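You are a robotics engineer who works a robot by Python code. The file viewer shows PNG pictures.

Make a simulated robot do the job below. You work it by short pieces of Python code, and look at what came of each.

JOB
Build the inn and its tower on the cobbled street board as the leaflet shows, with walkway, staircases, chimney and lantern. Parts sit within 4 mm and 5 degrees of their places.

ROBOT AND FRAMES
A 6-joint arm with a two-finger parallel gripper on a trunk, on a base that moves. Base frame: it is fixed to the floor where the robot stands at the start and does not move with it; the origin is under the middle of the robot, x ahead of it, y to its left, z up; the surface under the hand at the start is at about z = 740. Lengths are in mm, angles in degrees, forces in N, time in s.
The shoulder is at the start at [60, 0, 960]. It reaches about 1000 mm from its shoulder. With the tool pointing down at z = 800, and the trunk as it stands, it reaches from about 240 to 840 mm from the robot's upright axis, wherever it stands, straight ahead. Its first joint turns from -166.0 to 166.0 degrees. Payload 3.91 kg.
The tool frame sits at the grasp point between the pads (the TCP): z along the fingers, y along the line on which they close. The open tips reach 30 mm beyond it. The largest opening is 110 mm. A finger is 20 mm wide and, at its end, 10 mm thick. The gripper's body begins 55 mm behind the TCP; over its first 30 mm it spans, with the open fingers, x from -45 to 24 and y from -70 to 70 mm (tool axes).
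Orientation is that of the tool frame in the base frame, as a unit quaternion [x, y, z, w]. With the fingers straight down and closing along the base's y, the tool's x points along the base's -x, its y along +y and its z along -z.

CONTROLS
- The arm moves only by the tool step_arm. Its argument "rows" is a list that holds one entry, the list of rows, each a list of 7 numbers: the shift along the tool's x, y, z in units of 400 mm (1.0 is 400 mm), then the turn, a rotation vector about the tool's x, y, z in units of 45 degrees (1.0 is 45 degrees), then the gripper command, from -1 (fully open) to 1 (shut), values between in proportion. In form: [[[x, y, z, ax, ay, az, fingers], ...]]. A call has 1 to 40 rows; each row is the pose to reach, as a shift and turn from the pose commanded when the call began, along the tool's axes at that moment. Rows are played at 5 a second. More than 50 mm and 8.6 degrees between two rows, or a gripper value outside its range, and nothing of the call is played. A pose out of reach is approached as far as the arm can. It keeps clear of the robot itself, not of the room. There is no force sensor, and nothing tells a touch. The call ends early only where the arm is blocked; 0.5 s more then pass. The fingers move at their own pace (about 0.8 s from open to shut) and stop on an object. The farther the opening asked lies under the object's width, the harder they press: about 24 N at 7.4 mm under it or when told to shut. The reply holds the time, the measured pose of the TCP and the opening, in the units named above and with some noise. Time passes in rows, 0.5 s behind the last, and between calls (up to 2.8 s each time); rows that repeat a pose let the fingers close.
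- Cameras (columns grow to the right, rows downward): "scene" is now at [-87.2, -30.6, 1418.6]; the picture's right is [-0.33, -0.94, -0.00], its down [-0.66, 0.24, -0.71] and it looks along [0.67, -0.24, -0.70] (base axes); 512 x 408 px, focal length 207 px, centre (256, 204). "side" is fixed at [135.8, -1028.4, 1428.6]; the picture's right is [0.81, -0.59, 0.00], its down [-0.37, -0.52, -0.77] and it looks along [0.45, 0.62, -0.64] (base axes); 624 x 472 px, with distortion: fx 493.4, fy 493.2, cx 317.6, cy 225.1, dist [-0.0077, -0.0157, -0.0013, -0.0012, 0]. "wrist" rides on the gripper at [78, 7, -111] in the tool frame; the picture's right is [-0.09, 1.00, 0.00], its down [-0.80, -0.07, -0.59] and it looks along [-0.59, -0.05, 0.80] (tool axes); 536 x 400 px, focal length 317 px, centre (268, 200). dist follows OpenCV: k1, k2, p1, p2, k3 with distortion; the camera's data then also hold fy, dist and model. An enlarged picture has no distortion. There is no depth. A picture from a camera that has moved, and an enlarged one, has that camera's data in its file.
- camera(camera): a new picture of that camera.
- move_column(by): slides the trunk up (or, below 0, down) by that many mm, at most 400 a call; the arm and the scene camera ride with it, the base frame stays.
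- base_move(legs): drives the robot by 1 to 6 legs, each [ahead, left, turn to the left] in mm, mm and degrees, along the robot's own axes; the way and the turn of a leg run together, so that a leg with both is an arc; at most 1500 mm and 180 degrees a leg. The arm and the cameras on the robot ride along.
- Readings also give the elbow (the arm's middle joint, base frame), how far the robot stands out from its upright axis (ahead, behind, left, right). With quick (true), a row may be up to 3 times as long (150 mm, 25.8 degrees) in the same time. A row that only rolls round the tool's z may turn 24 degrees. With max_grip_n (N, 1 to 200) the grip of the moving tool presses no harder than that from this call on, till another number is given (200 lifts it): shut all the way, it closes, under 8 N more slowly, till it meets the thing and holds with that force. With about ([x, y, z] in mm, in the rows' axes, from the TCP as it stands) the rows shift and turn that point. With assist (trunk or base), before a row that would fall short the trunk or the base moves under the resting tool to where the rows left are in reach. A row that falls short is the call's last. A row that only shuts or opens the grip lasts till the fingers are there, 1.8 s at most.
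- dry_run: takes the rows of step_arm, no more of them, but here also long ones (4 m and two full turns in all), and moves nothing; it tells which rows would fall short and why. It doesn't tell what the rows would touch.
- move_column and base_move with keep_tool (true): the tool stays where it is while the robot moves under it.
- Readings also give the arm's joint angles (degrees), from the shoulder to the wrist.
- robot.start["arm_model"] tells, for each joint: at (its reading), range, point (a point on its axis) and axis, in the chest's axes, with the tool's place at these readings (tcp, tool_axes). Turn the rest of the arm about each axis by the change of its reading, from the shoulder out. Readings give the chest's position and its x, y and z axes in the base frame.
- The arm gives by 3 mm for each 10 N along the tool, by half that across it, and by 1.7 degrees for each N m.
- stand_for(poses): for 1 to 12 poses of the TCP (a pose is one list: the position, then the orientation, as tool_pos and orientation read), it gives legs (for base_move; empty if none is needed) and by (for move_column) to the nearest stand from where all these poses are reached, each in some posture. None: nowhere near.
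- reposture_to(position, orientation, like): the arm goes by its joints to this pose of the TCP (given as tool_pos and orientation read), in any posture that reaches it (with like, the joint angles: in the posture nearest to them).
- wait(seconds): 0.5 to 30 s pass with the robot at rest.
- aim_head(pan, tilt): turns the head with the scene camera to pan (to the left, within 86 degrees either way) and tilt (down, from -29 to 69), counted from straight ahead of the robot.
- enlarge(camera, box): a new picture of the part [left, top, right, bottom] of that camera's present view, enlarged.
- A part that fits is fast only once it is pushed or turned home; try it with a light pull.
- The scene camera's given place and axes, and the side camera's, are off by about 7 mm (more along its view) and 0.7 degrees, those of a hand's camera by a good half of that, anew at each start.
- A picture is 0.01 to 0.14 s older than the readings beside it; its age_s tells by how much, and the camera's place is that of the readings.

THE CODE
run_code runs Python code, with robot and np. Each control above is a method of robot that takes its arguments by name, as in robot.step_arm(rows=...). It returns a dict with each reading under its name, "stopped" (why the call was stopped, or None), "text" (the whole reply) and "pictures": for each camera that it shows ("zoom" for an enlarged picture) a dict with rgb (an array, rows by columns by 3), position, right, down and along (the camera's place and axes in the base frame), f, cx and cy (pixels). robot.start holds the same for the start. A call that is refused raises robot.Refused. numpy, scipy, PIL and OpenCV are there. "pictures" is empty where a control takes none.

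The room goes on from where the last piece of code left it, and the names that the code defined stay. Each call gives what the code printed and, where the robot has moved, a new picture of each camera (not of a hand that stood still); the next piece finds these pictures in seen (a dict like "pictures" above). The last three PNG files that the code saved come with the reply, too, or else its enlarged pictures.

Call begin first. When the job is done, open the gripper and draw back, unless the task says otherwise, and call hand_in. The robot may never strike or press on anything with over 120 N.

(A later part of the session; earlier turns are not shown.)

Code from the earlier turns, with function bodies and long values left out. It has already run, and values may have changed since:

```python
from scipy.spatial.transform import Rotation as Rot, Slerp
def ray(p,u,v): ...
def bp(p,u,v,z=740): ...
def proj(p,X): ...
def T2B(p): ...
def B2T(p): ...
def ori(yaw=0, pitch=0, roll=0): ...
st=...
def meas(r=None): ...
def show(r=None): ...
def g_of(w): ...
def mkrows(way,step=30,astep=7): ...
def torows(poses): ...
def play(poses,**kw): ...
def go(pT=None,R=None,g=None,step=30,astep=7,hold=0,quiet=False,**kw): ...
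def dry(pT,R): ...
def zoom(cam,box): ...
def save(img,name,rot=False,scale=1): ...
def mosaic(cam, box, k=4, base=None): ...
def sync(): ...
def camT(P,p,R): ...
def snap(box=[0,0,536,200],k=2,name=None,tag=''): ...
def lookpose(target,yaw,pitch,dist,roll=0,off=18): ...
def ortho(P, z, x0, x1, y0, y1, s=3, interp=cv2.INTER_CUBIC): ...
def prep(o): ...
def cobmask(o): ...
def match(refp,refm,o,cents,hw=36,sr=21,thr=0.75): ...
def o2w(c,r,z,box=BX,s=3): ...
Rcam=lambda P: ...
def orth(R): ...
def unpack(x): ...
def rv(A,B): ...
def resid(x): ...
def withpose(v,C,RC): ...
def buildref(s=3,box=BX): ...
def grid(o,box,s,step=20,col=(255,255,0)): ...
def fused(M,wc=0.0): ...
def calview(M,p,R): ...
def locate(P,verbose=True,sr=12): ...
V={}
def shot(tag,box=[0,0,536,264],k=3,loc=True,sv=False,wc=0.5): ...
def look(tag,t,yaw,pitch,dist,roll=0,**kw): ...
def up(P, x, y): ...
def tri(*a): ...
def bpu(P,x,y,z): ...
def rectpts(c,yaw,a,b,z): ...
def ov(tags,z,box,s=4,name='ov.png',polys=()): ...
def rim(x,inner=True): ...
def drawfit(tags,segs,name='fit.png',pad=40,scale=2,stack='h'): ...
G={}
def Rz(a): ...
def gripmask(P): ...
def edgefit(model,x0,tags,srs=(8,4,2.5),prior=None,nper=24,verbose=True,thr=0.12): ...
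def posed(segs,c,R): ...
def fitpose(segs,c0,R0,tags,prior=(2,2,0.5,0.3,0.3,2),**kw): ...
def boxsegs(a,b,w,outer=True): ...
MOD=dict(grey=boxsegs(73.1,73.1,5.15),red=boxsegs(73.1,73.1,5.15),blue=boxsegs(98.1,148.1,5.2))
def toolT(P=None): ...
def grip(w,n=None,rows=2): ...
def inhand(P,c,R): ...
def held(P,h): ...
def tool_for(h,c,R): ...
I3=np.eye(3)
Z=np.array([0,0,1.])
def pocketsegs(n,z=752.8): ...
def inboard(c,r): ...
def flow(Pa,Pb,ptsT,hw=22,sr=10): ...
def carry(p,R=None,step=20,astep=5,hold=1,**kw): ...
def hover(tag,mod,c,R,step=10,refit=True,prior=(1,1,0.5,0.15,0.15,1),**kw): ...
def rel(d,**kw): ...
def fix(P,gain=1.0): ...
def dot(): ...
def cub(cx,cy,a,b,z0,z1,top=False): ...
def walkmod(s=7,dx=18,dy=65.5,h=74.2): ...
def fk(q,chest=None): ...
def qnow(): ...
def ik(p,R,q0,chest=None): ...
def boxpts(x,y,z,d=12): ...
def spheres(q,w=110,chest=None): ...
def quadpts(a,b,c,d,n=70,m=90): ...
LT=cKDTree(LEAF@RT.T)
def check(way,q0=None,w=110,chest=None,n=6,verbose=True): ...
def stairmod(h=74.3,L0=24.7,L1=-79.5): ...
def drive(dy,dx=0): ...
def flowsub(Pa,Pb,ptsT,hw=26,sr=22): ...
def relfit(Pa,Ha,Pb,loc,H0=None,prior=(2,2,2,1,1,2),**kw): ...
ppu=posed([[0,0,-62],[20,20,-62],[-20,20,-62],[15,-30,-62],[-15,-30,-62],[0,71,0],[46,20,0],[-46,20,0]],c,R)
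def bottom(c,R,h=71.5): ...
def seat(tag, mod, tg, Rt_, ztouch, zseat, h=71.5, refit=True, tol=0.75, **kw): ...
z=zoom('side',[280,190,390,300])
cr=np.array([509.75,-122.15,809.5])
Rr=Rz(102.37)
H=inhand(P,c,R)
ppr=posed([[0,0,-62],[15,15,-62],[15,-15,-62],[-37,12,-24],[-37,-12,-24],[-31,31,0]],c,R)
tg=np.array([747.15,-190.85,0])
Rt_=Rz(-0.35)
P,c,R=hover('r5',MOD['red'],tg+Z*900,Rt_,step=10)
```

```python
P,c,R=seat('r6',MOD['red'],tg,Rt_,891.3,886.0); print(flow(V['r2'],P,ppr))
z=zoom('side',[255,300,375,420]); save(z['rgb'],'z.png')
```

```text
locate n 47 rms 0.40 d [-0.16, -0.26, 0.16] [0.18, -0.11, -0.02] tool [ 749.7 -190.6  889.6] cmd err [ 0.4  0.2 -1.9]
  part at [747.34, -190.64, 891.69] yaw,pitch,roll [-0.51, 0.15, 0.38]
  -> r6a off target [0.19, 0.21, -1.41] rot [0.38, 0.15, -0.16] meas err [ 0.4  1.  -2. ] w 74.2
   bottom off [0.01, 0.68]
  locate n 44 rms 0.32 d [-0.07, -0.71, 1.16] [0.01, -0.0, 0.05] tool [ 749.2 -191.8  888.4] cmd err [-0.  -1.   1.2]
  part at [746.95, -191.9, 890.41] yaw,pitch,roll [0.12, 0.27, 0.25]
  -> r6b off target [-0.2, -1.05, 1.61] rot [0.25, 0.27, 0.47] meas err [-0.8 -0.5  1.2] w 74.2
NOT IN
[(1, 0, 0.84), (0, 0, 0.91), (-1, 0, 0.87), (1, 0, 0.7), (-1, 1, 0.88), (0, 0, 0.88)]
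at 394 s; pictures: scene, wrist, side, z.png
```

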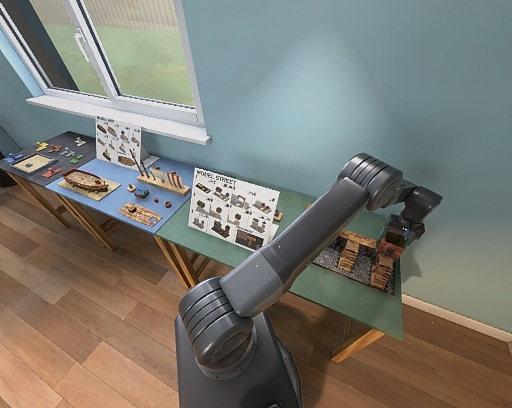

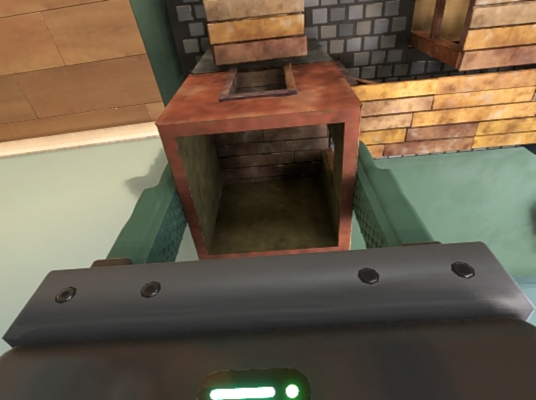

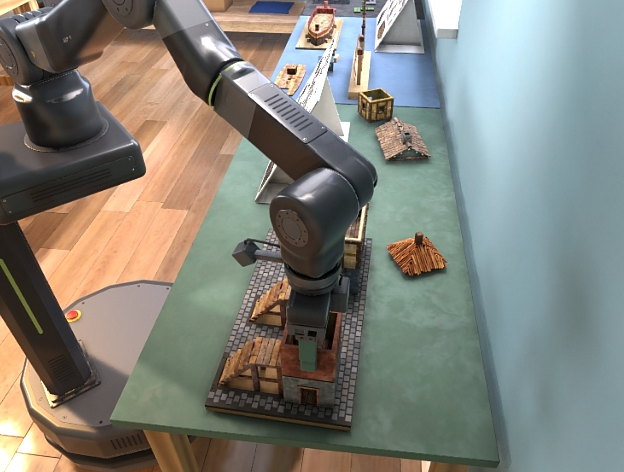

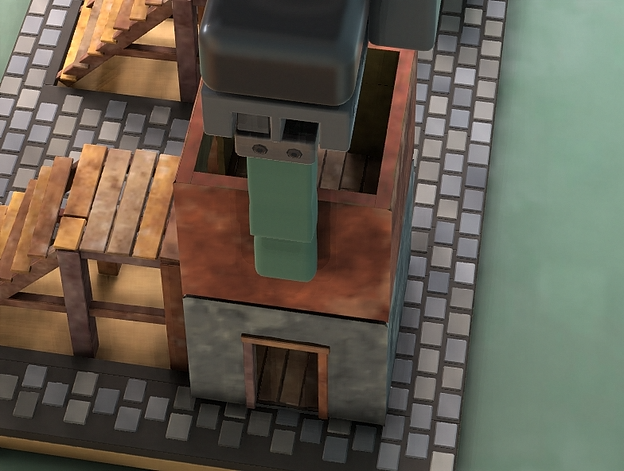

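```python
rel([0,0.5,0],quiet=True,hold=1)
rel([0,0,-2.2],quiet=True,hold=2)
P=shot('r7'); c,R=fitpose(MOD['red'],*held(P,H),[P],verbose=False,prior=(1,1,0.5,0.15,0.15,1)); show()
z=zoom('side',[255,300,375,420]); save(z['rgb'],'z.png')
```

```text
locate n 46 rms 0.32 d [0.12, -0.41, 1.38] [0.01, -0.01, 0.11] tool [ 749.7 -191.3  885.7] cmd err [ 0.4 -1.   0.7]
  part at [747.4, -191.36, 887.73] yaw,pitch,roll [0.13, 0.34, 0.22]
t=395 T [ 749.8 -190.4  883.3] err [ 0.6 -0.1 -1.7] rerr [0.23, 0.34, 0.24] w 74.2 J [74.9, 74.1, 0.0, 38.3, 0.3, 68.1, -29.3] stop None
at 395 s; pictures: scene, wrist, side, z.png
```

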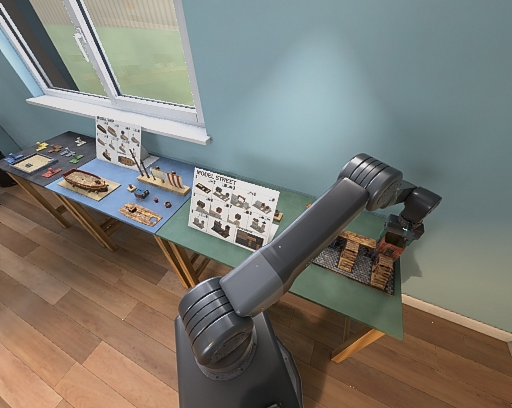

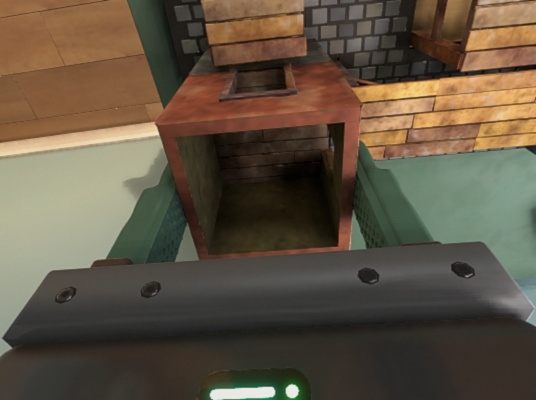

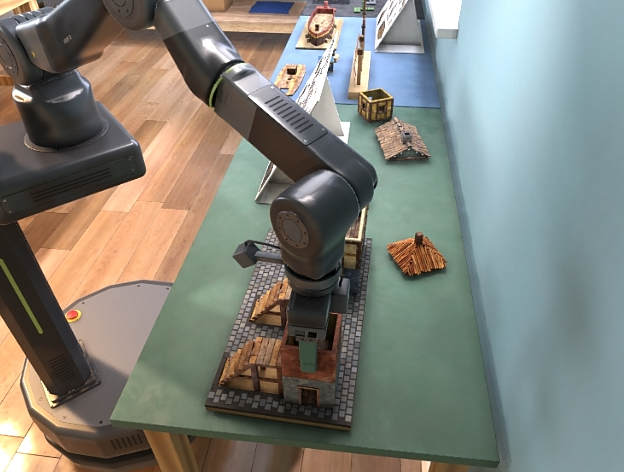

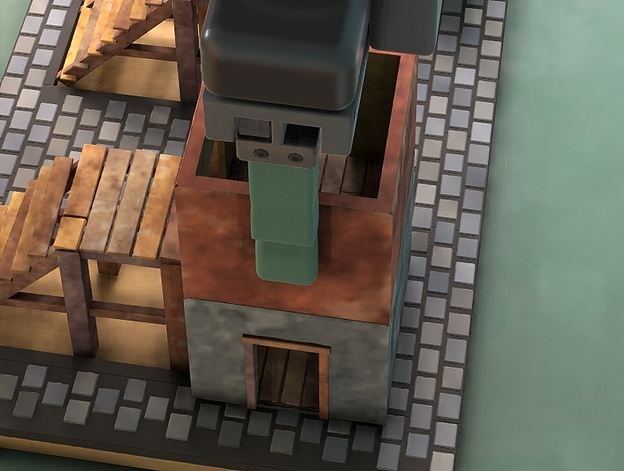

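```python
rel([0,0,-2.8],quiet=True,hold=2)
P=shot('r8'); c,R=fitpose(MOD['red'],*held(P,H),[P],verbose=False,prior=(1,1,0.5,0.15,0.15,1)); show()
rel([0,0,1],quiet=True); grip(94,rows=5); rel([0,0,65],step=10,hold=1)
go([670,-130,1000],ori(-10,0),hold=1)
P=shot('r9'); fix(P)
look('r10',[747,-170,850],-70,-5,290)
G['redset']=fitpose(MOD['red'],tg+Z*886,Rt_,['r9','r10'],prior=(2,2,2,0.5,0.5,2))
drawfit(['r9','r10'],posed(MOD['red'],*G['redset']),pad=200,scale=0.7)
```

```text
locate n 47 rms 0.43 d [-0.36, -0.62, 1.18] [0.09, -0.03, 0.09] tool [ 749.8 -191.4  884.5] cmd err [ 0.5 -1.1  2.3]
  part at [747.46, -191.48, 886.58] yaw,pitch,roll [-0.04, 0.21, 0.1]
t=396 T [ 750.1 -190.3  883. ] err [0.9 0.  0.8] rerr [0.02, 0.26, 0.13] w 74.2 J [74.9, 74.2, 0.0, 38.3, 0.1, 67.9, -29.1] stop None
t=398 T [ 749.1 -189.8  882.9] err [-0.2  0.5 -0.3] rerr [-0.15, 0.06, 0.13] w 93.8 J [74.8, 73.9, 0.0, 39.0, -0.1, 67.2, -29.0] stop None
t=400 T [ 750.7 -189.3  949. ] err [1.4 1.  0.8] rerr [-0.15, 0.06, 0.13] w 93.8 J [74.7, 68.9, 0.0, 38.4, -0.1, 72.8, -29.0] stop None
t=402 T [ 668.4 -131.2 1000. ] err [-1.6 -1.2  0. ] rerr [0.21, -0.29, -0.16] w 93.8 J [73.6, 52.3, 0.0, 64.2, 0.2, 63.3, -17.8] stop None
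  locate n 285 rms 0.21 d [-0.34, 1.18, -0.1] [-0.06, -0.08, 0.07] tool [ 668.1 -129.8  999.8] cmd err [-1.9  0.2 -0.2]
t=404 T [ 744.9 -174.7 1015.1] err [ 3.5  0.3 -0.1] rerr [0.31, 0.25, -0.07] w 93.8 J [74.9, 64.8, 0.0, 35.4, 3.4, 83.8, 40.5] stop None
  locate n 140 rms 0.21 d [0.3, 0.6, -1.21] [-0.05, 0.1, 0.01] tool [ 744.3 -174.7 1013.7] cmd err [ 2.9  0.4 -1.5]
  fit [0.2, 0.54, -0.69, -0.53, -0.37, 0.29] n 346 med 0.27
  part at [747.35, -190.31, 885.31] yaw,pitch,roll [-0.05, -0.37, -0.53]
at 404 s; pictures: scene, wrist, side, fit.png
```

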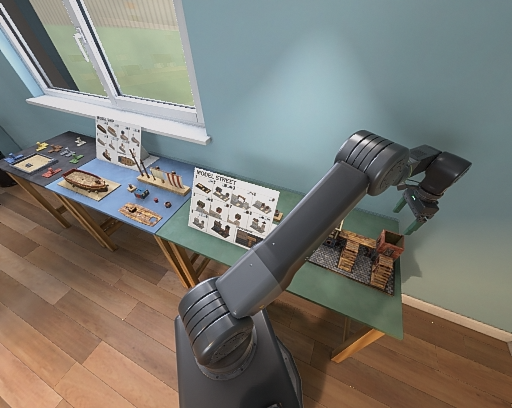

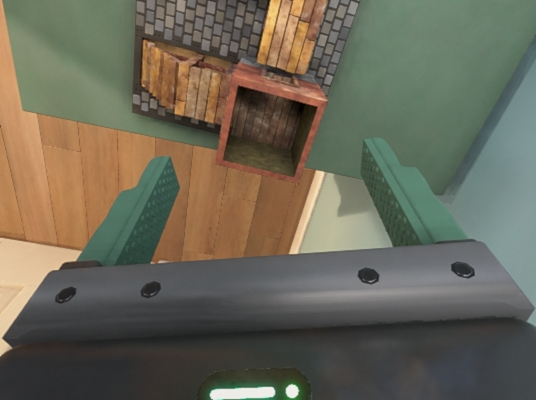

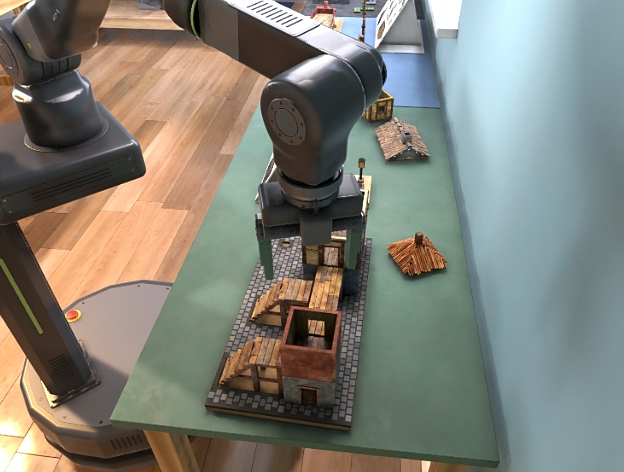

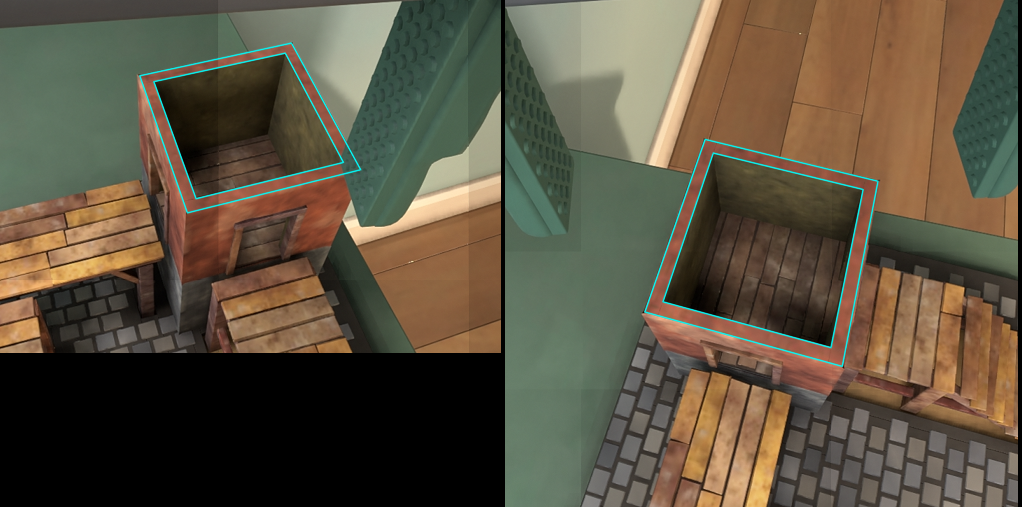

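```python
go([640,-50,1080],ori(0,0),g=-1,quiet=True); go([540,150,1110],ori(0,0))
drive(470,0)
go([660,700,1110],ori(0,10),hold=1)
P=shot('y0',loc=False,sv=True)
```

```text
t=410 T [ 543.5  148.3 1111.7] err [ 3.5 -1.7  1.7] rerr [-0.0, -0.0, 0.1] w 109.9 J [45.6, 18.9, 0.0, 99.6, 0.0, 61.6, 0.0] stop None
t=413 T [ 520.7  624.6 1110.7] err [0. 0. 0.] rerr [0.0, 0.0, 0.0] w 109.9 J [45.6, 18.9, 0.0, 99.6, -0.1, 61.6, 0.0] stop None
base [526.0, 387.7, 0.4] old-table frame [119.9 641.7   0. ]
t=415 T [ 658.4  700.4 1109.2] err [-1.6  0.4 -0.8] rerr [-0.19, -0.02, 0.17] w 109.9 J [36.7, 30.5, 0.0, 84.2, -2.1, 55.6, 10.1] stop None
at 415 s; pictures: scene, wrist, side, y0.png
```

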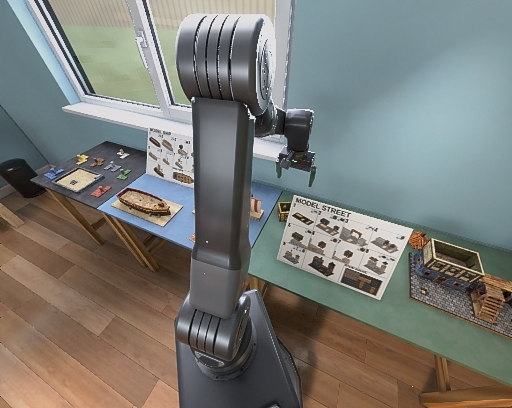

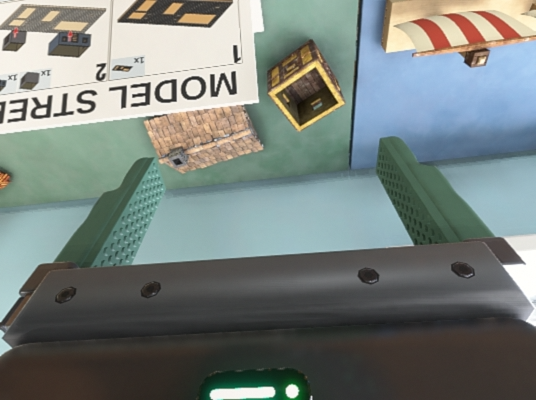

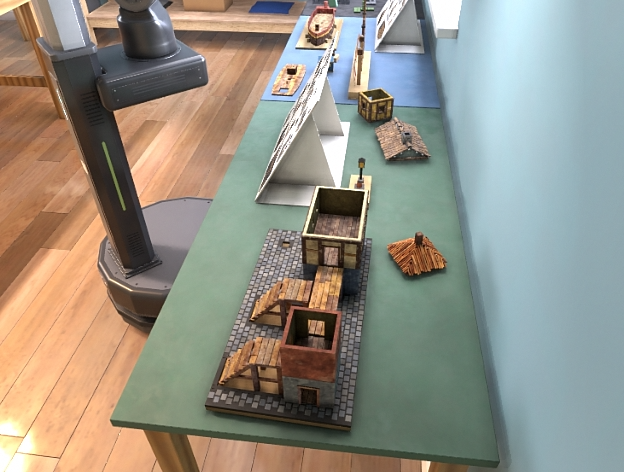

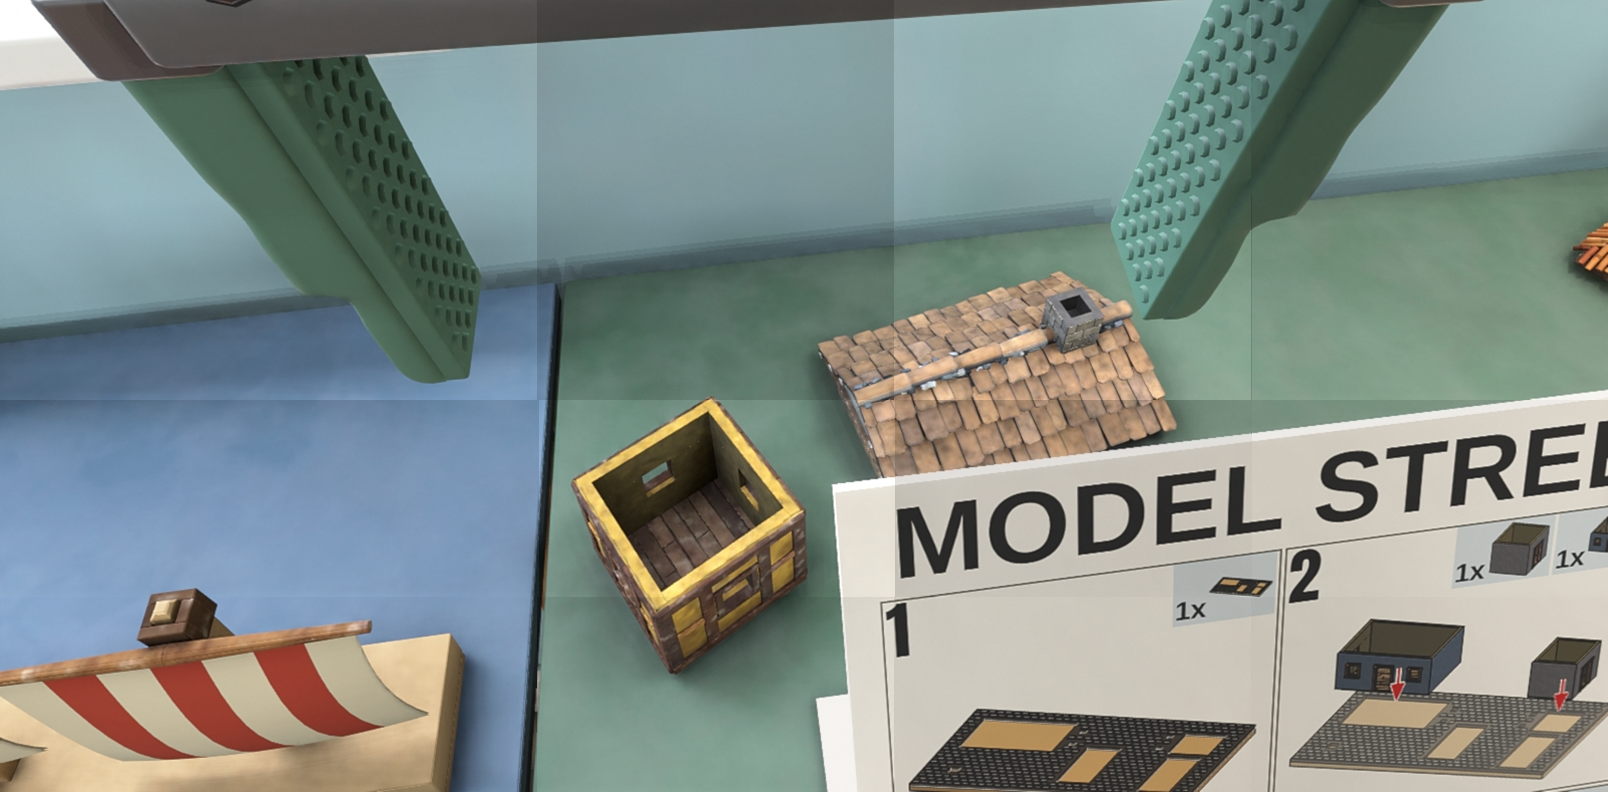

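```python
pp=np.array([bpu('y0',x,y,809.5) for x,y in [(575,481),(713,400),(802,510),(661,604)]]); print(pp,pp.mean(0))
fix(P,0.7)
way=[([800,720,1080],ori(0,0)),([830,700,1010],ori(60,5)),([840,600,980],ori(0,-3)),([850,620,950],ori(-80,8))]
check(way,n=4)
go(*way[0],hold=1); shot('y1',loc=False)
go(*way[1],hold=1); shot('y2',loc=False,sv=True)
go(*way[2],hold=1); shot('y3',loc=False)
go(*way[3],hold=1); shot('y4',loc=False,sv=True);
```

```text
[[792.2 797.5 809.5]
 [829.6 733.6 809.5]
 [767.8 695.5 809.5]
 [732.  757.3 809.5]] [780.4 746.  809.5]
[ 800  720 1080] q [37.5 53.9 47.1  0.  78.9  8.2] ikerr 0.0 jmargin 36 leaflet {'fing': 65}
[ 830  700 1010] q [ 40.8  60.7  44.9   4.3  71.6 -56.2] ikerr 0.0 jmargin 39 leaflet {}
[840 600 980] q [47.7 67.9 35.7 -0.1 79.4 -1.9] ikerr 0.0 jmargin 34 leaflet {}
[850 620 950] q [43.9 68.7 41.  -8.5 69.4 84.8] ikerr 0.0 jmargin 36 leaflet {}
t=416 T [ 799.1  720.2 1081.1] err [-0.9  0.2  1.1] rerr [0.15, -0.06, 0.1] w 109.9 J [37.5, 53.4, 0.0, 47.5, 0.2, 79.0, 8.2] stop None
t=419 T [ 830.3  701.8 1009.6] err [ 0.3  1.8 -0.4] rerr [-0.02, 0.21, 0.12] w 109.9 J [40.6, 60.3, 0.0, 45.2, 4.4, 71.6, -56.2] stop None
t=421 T [842.2 601.8 979.7] err [ 2.2  1.8 -0.3] rerr [0.12, 0.28, -0.26] w 109.9 J [47.7, 67.5, 0.0, 36.0, 0.0, 79.4, -1.7] stop None
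t=424 T [850.8 623.2 951.2] err [0.8 3.2 1.2] rerr [-0.22, 0.07, -0.06] w 109.9 J [43.7, 68.1, 0.0, 41.6, -8.6, 69.3, 85.2] stop None
at 424 s; pictures: scene, wrist, side, y2.png, y4.png
```

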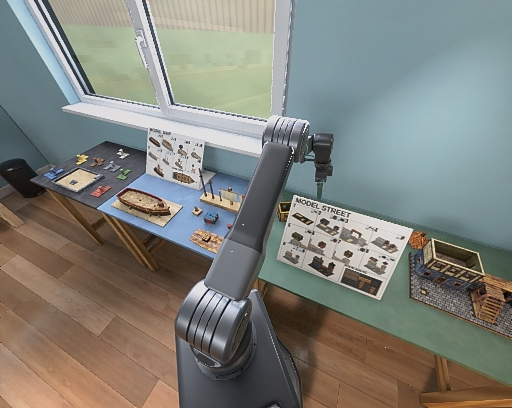

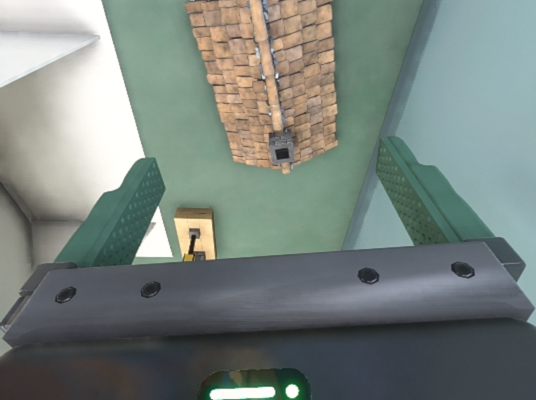

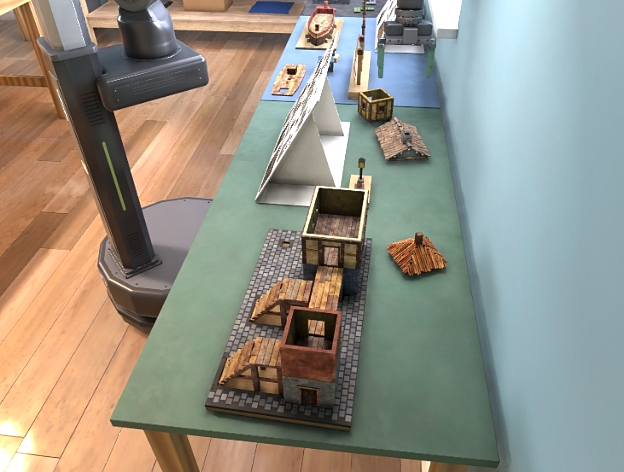

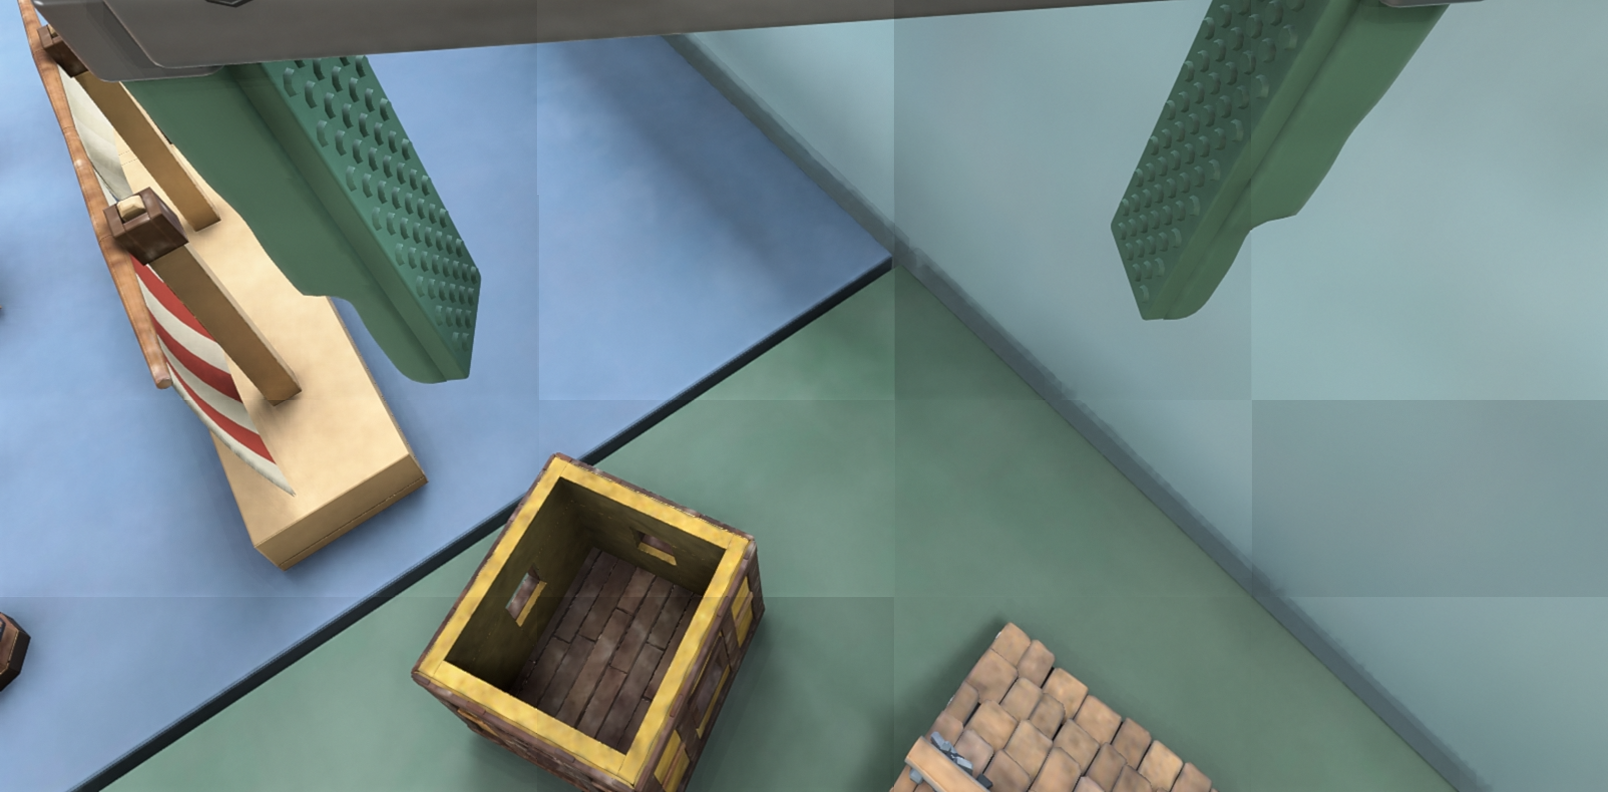

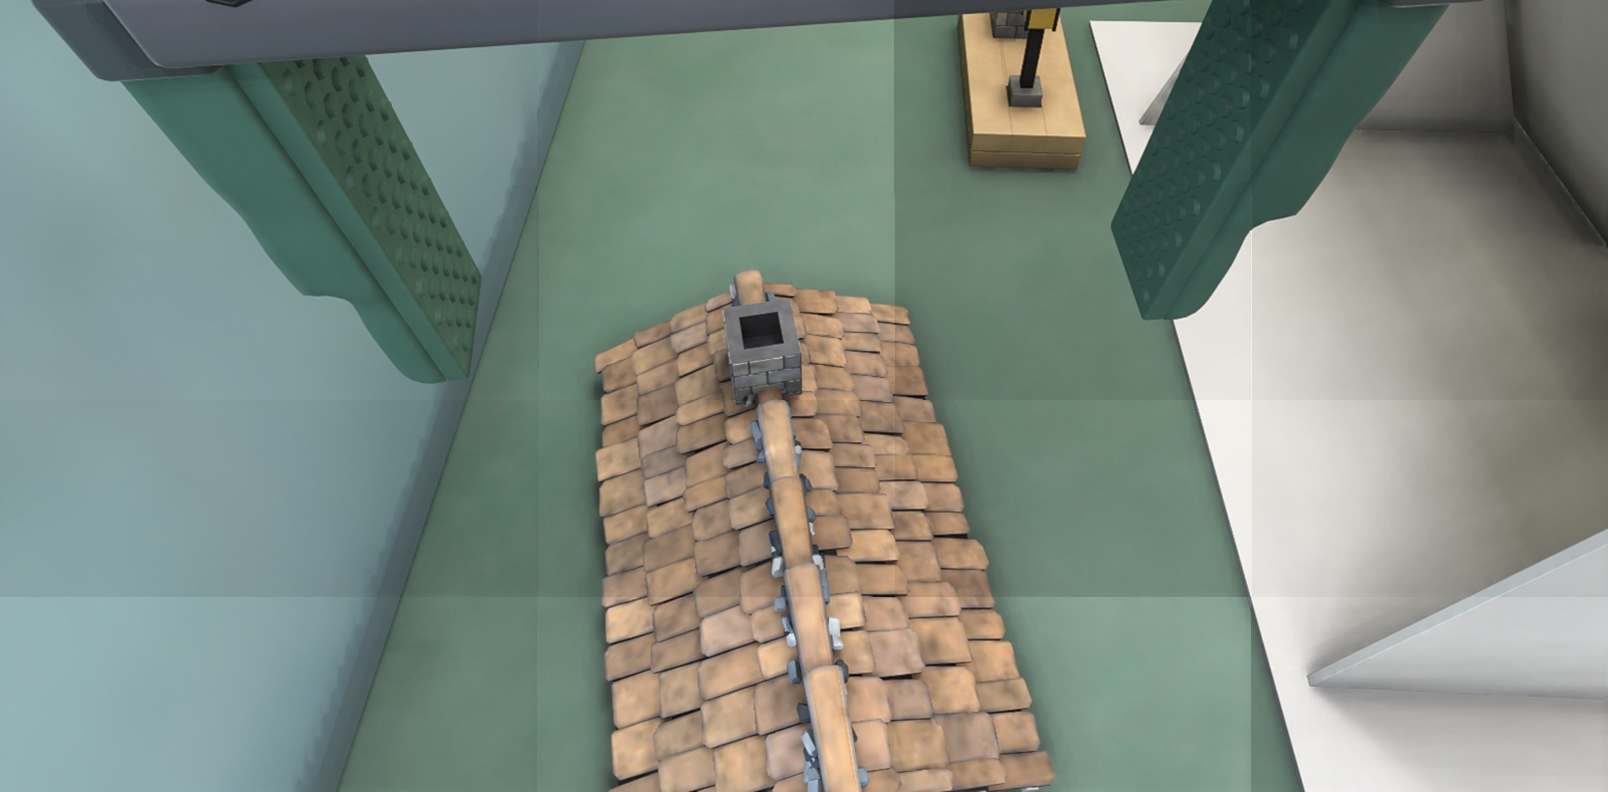

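```python
print('yard',tri(('y0',370,627),('y2',162,382)),'mast',tri(('y0',163,610),('y2',130,207)),'sail',tri(('y0',428,714),('y2',294,495)))
MOD['yel']=boxsegs(73.1,73.1,5.15)
cy,Ry=fitpose(MOD['yel'][4:],np.array([780.4,746,809.5]),Rz(121),['y0','y1','y2'],prior=(2,2,0.5,0.1,0.1,2))
ya=Rot.from_matrix(Ry).as_euler('ZYX',degrees=True)[0]; psi=ya-90
way=[([810,720,960],ori(psi,0)),([cy[0],cy[1],880],ori(psi,0)),([cy[0],cy[1],808],ori(psi,0))]
check(way,w=95,n=4)
go(*way[0],g=g_of(95),quiet=True); go(*way[1],step=20,hold=2)
P=shot('y5',loc=False); c,R=fitpose(MOD['yel'][4:],cy,Ry,[P],prior=(2,2,0.5,0.1,0.1,2))
drawfit([P],posed(MOD['yel'],c,R),pad=100,scale=0.9)
```

```text
yard (array([705.7, 848.3, 873.9]), np.float64(0.11)) mast (array([713.8, 915.1, 883.1]), np.float64(0.72)) sail (array([707.7, 854.7, 782.8]), np.float64(0.35))
  fit [-1.98, 0.4, 1.82, -0.06, -0.04, 0.32] n 273 med 0.95
  part at [778.42, 746.4, 811.32] yaw,pitch,roll [121.32, 0.07, -0.0]
[810 720 960] q [ 37.6  62.5  50.3  -0.   67.1 -23.1] ikerr 0.0 jmargin 44 leaflet {'cam': 59}
[778.4 746.4 880. ] q [ 34.8  65.9  58.5  -0.   55.6 -20.4] ikerr 0.0 jmargin 51 leaflet {'fore': 82, 'wrist': 77, 'cam': 8}
[778.4 746.4 808. ] q [ 34.8  73.   56.8  -0.   50.1 -20.4] ikerr 0.0 jmargin 45 leaflet {'fore': 40, 'wrist': 65, 'cam': 10}
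t=429 T [778.4 749.1 880.5] err [-0.   2.7  0.5] rerr [0.27, 0.21, 0.07] w 94.9 J [34.8, 65.8, 0.0, 58.4, 0.1, 55.8, -20.4] stop None
  fit [-0.49, 1.46, -1.75, -0.0, 0.04, -0.04] n 96 med 0.21
  part at [777.94, 747.86, 809.57] yaw,pitch,roll [121.27, 0.06, 0.03]
at 429 s; pictures: scene, wrist, side, fit.png
```

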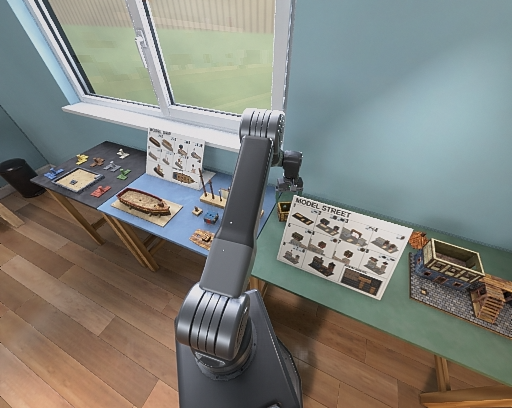

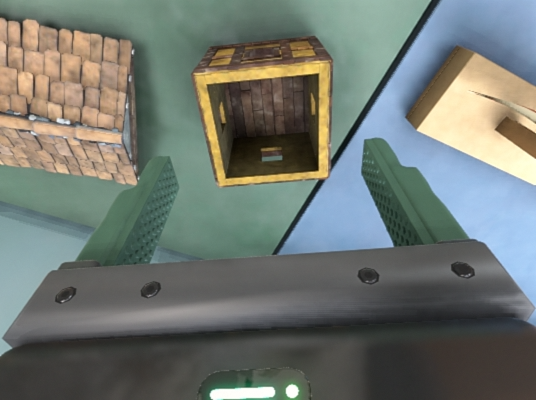

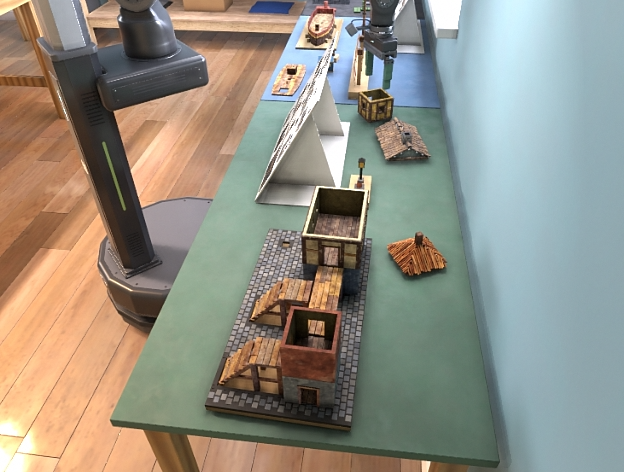

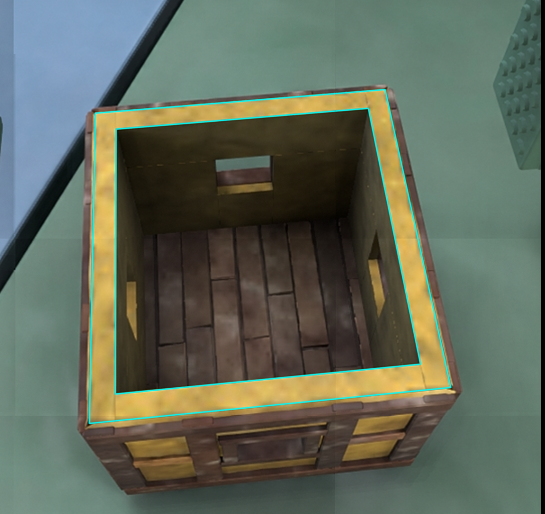

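```python
fix(P,0.9); cy,Ry=c,Rz(121.27)
go([cy[0],cy[1],808],ori(31.27,0),step=10,hold=1)
grip(0,rows=6)
P=shot('y6',loc=False,wc=0.3); p_,Rt_=toolT(P); c0=cy+Rt_[:,1]*((p_-cy)@Rt_[:,1])
c,R=fitpose(MOD['yel'][4:],c0,Ry,[P],prior=(2,2,0.5,0.1,0.1,2),srs=(12,6,3)); H=inhand(P,c,R)
ppy=posed([[0,0,-62],[15,-15,-62],[-15,-15,-62],[0,37,-24],[31,31,0],[-31,31,0]],c,R)
way=[([cy[0]+8,cy[1]+3,835],st['R']),([815,765,900],st['R']),([830,750,935],ori(0,0))]
check(way,w=75,n=4)
carry(*way[0],step=6,quiet=True)
P=shot('y7',loc=False); print(flow(V['y6'],P,ppy))
drawfit([P],posed(MOD['yel'],*held(P,H)),pad=60,scale=0.7)
```

```text
t=431 T [779.8 749.5 808.2] err [1.9 1.7 0.2] rerr [0.27, 0.21, 0.12] w 94.9 J [34.7, 72.8, 0.0, 56.8, 0.1, 50.4, -20.4] stop None
t=433 T [780.  749.5 808.6] err [2.  1.7 0.6] rerr [-0.09, -0.07, 0.12] w 74.5 J [34.6, 72.7, 0.0, 57.1, -0.3, 49.9, -20.0] stop None
  fit [0.03, -0.05, 0.21, -0.01, 0.01, -0.05] n 25 med 0.23
  part at [778.32, 747.23, 809.78] yaw,pitch,roll [121.22, 0.0, 0.01]
  in hand [2.08, -0.05, -1.26] rot [90.05, 0.21, -179.97]
[785.9 750.9 835. ] q [ 34.7  70.7  56.2   0.   53.  -20.2] ikerr 0.0 jmargin 46 leaflet {'fore': 47, 'wrist': 69, 'cam': 23}
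[815 765 900] q [ 34.   68.1  49.1   0.   62.7 -19.5] ikerr 0.0 jmargin 47 leaflet {'fore': 73, 'cam': 24}
[830 750 935] q [35.5 66.9 45.1  0.  67.9 10.3] ikerr 0.0 jmargin 43 leaflet {'cam': 51}
[(0, 0, 1.0), (0, 0, 0.97), (0, 0, 0.98), (0, 0, 1.0), (0, 0, 1.0), (0, 0, 1.0)]
at 434 s; pictures: scene, wrist, side, fit.png
```

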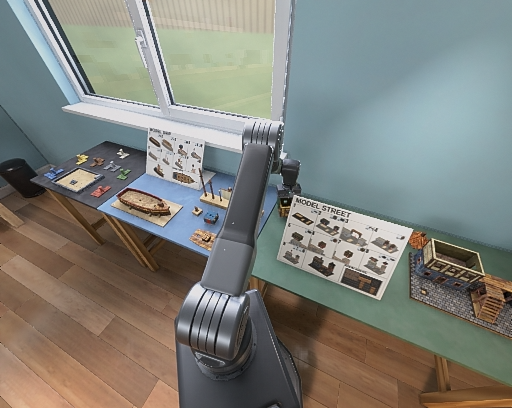

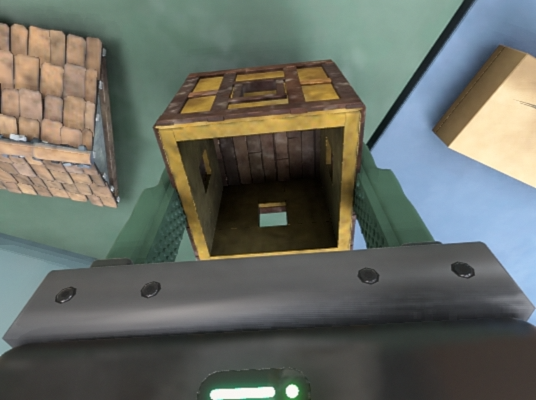

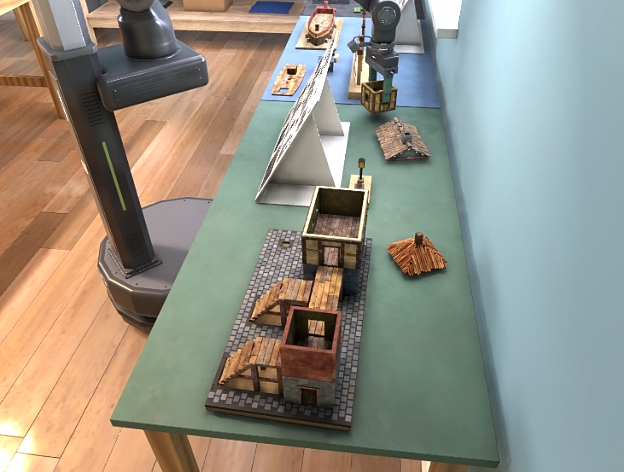

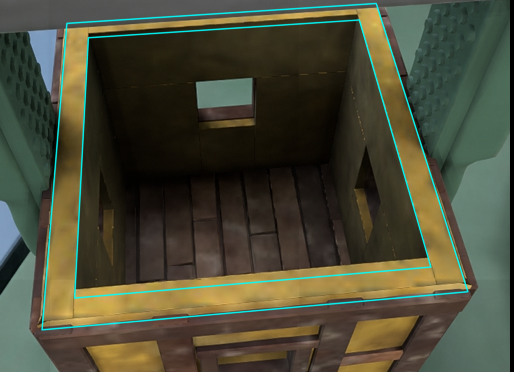

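```python
P6=V['y6']; c,R=fitpose(MOD['yel'][4:],*held(P6,(np.array([0.2,0,-1.2]),H[1])),[P6],prior=(2,2,0.5,0.1,0.1,2),srs=(8,5,3)); H=inhand(P6,c,R)
drawfit([P],posed(MOD['yel'],*held(P,H)),pad=60,scale=0.8)
carry(*way[1],quiet=True); carry([835,750,940],ori(-60,0),quiet=True)
r=st['last']; cp=np.array(r['chest position']); cR=np.array(r['chest axes']).T
for dy in (0,-150,-300,-470,-560):
    ch=(cp+Rz(-43)@[0,dy,0],cR); X=spheres(qnow(),75,ch); print(dy,{k:int((LT.query(v[:,:3])[0]-v[:,3]).min()) for k,v in X.items()},B2T(fk(qnow(),ch)[0]))
```

```text
fit [-0.11, -0.16, 0.09, -0.02, -0.01, 0.15] n 49 med 0.25
  part at [779.79, 748.09, 809.81] yaw,pitch,roll [121.36, 0.02, 0.01]
  in hand [0.38, -0.08, -1.29] rot [89.91, 0.19, -179.97]
0 {'upper': 284, 'fore': 143, 'wrist': 141, 'body': 101, 'cam': 168, 'fing': 121} [835.9 749.9 940.3]
-150 {'upper': 277, 'fore': 132, 'wrist': 135, 'body': 94, 'cam': 111, 'fing': 116} [841.9 600.  940.3]
-300 {'upper': 277, 'fore': 133, 'wrist': 135, 'body': 94, 'cam': 111, 'fing': 117} [847.9 450.1 940.3]
-470 {'upper': 276, 'fore': 133, 'wrist': 136, 'body': 96, 'cam': 112, 'fing': 119} [854.6 280.3 940.3]
-560 {'upper': 284, 'fore': 148, 'wrist': 158, 'body': 139, 'cam': 112, 'fing': 158} [858.2 190.3 940.3]
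at 440 s; pictures: scene, wrist, side, fit.png
```

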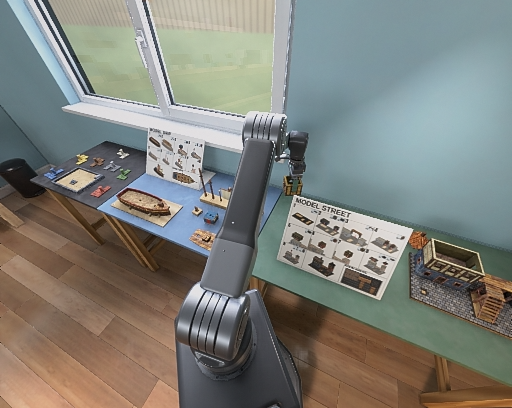

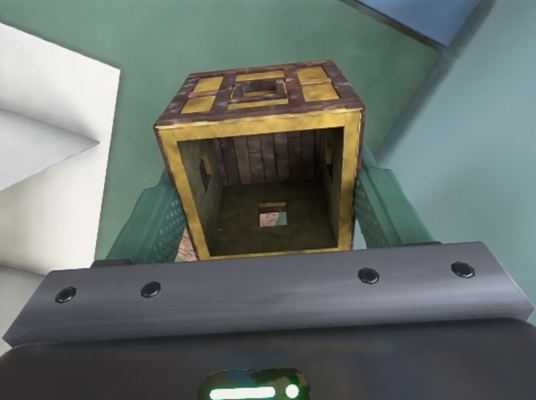

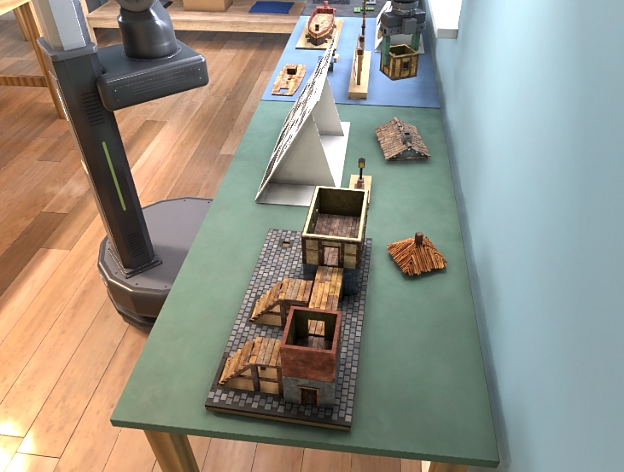

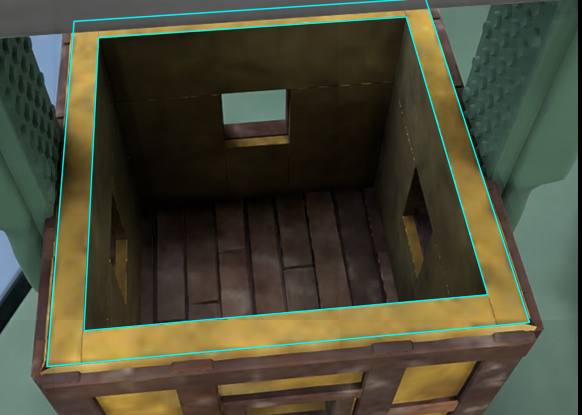

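```python
drive(-500,0); assert abs(st['last']['gripper_width']-74.4)<1
carry([850,220,985],ori(-70,0),quiet=True); carry([770,-60,985],ori(-90,0),quiet=True)
tg=np.array([747.35,-190.4,0]); Rt_=Rz(-0.05)
P,c,R=hover('y8',MOD['yel'][4:],tg+[0,70,975],Rt_,step=15); fix(P,0.9); print(flow(V['y6'],P,ppy))
cR_,RR_=fitpose(MOD['red'],tg+Z*885.6,Rt_,[P],prior=(1,1,0.5,0.1,0.1,1))
P,c,R=hover('y9',MOD['yel'][4:],tg+Z*966,Rt_,step=10); fix(P,0.7)
drawfit([P],list(posed(MOD['yel'],c,R))+list(posed(MOD['red'],tg+Z*885.6,Rt_)),pad=200,scale=0.7)
```

```text
t=443 T [858.7 239.5 941.1] err [0. 0. 0.] rerr [0.0, 0.0, 0.0] w 74.5 J [35.6, 67.2, 0.0, 43.5, 0.2, 68.9, 69.9] stop None
base [185.2, 21.4, 0.1] old-table frame [124.9 139.6   0. ]
  locate n 108 rms 0.21 d [0.46, 0.27, -0.22] [-0.09, 0.09, -0.06] tool [ 749.8 -120.3  972.8] cmd err [ 2.4  0.5 -0.9]
  part at [749.69, -119.86, 974.11] yaw,pitch,roll [-0.01, -0.1, -0.06]
  -> y8 off target [2.34, 0.54, -0.89] rot [-0.06, -0.1, 0.04] meas err [ 1.6  1.  -1.4] w 74.5
[(0, 0, 0.93), (0, 0, 0.95), (0, -1, 0.91), (0, 0, 0.96), (0, 0, 0.99), (0, 0, 0.99)]
  fit [0.72, 0.01, -0.07, -0.0, 0.0, -0.64] n 16 med 0.47
  part at [748.07, -190.39, 885.53] yaw,pitch,roll [-0.69, 0.0, -0.0]
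  locate n 81 rms 0.32 d [0.74, 0.22, -0.1] [0.0, 0.03, -0.02] tool [ 747.7 -191.5  964.9] cmd err [ 0.2 -0.8  0.2]
  part at [747.58, -191.17, 966.12] yaw,pitch,roll [0.01, -0.08, 0.15]
  -> y9 off target [0.23, -0.77, 0.12] rot [0.15, -0.08, 0.06] meas err [-0.6  0.   0.5] w 74.5
at 452 s; pictures: scene, wrist, side, fit.png
```

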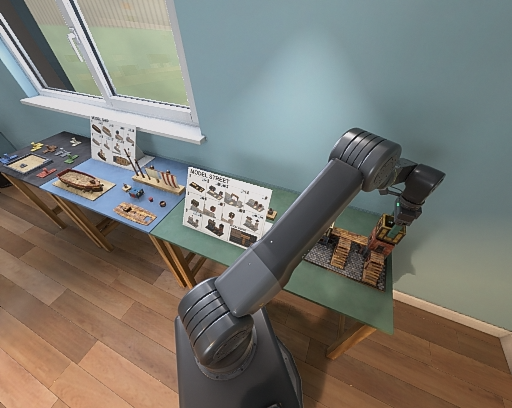

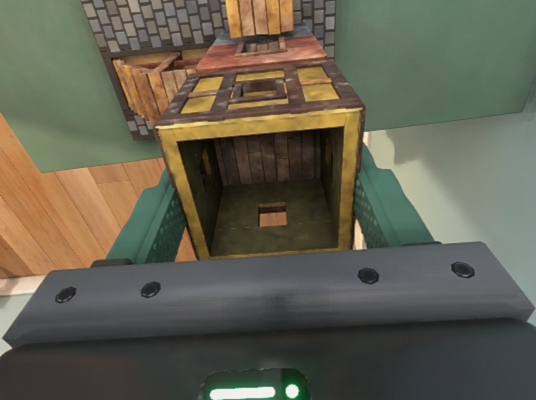

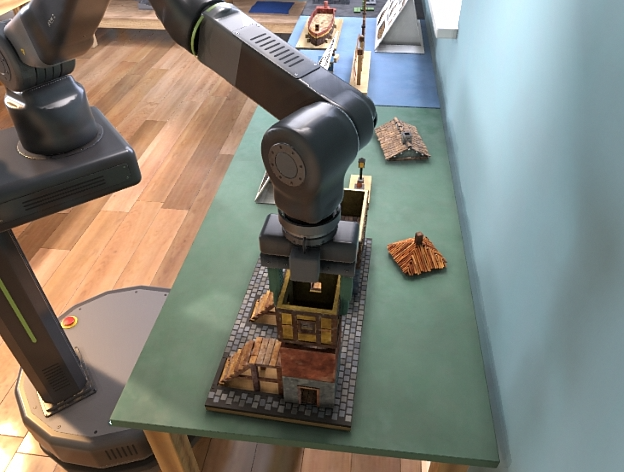

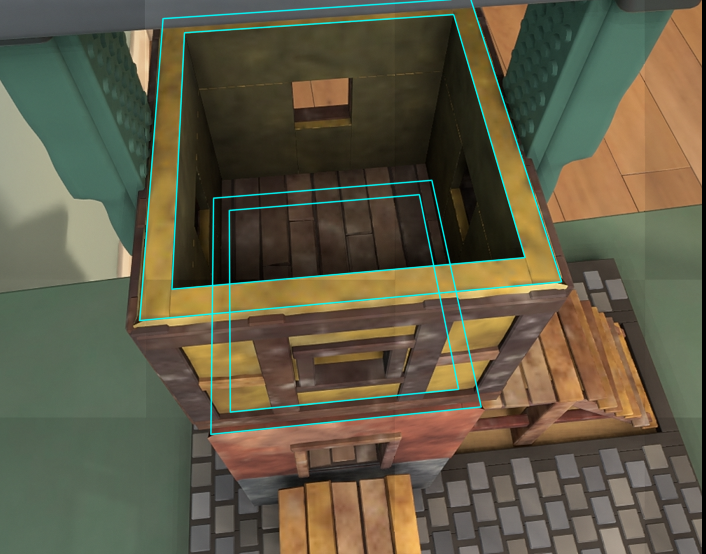

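```python
P,c,R=seat('y10',MOD['yel'][4:],tg,Rt_,956.9,951.5); print(flow(V['y6'],P,ppy))
z=zoom('side',[245,260,385,400]); save(z['rgb'],'z.png')
```

```text
locate n 85 rms 0.26 d [0.19, 0.12, -0.23] [-0.0, 0.1, -0.01] tool [ 747.  -190.4  957. ] cmd err [-0.4  0.3 -0.4]
  part at [746.95, -190.06, 958.33] yaw,pitch,roll [-0.01, -0.11, 0.07]
  -> y10a off target [-0.4, 0.34, -0.37] rot [0.07, -0.11, 0.04] meas err [-0.8  1.3 -0.4] w 74.5
   bottom off [-0.27, 0.43]
  locate n 87 rms 0.29 d [-0.15, 0.72, 0.26] [0.05, 0.11, -0.05] tool [ 746.9 -190.5  953.2] cmd err [-0.6  0.3  0.1]
  part at [746.77, -190.15, 954.46] yaw,pitch,roll [-0.01, -0.08, 0.11]
  -> y10b off target [-0.58, 0.25, 0.06] rot [0.11, -0.08, 0.04] meas err [-0.6  0.2 -0.6] w 74.5
  locate n 85 rms 0.28 d [-0.25, 0.73, -0.77] [0.03, 0.09, 0.06] tool [ 746.6 -190.4  950.1] cmd err [-0.8  0.3  1.5]
  part at [746.57, -190.06, 951.39] yaw,pitch,roll [0.01, -0.0, -0.11]
  -> y10c off target [-0.78, 0.34, 1.49] rot [-0.11, -0.0, 0.06] meas err [-0.8  0.   2. ] w 74.5
[(1, 0, 0.93), (0, 0, 0.94), (0, -2, 0.87), (0, 0, 0.97), (0, 0, 0.99), (0, 0, 0.99)]
at 455 s; pictures: scene, wrist, side, z.png
```

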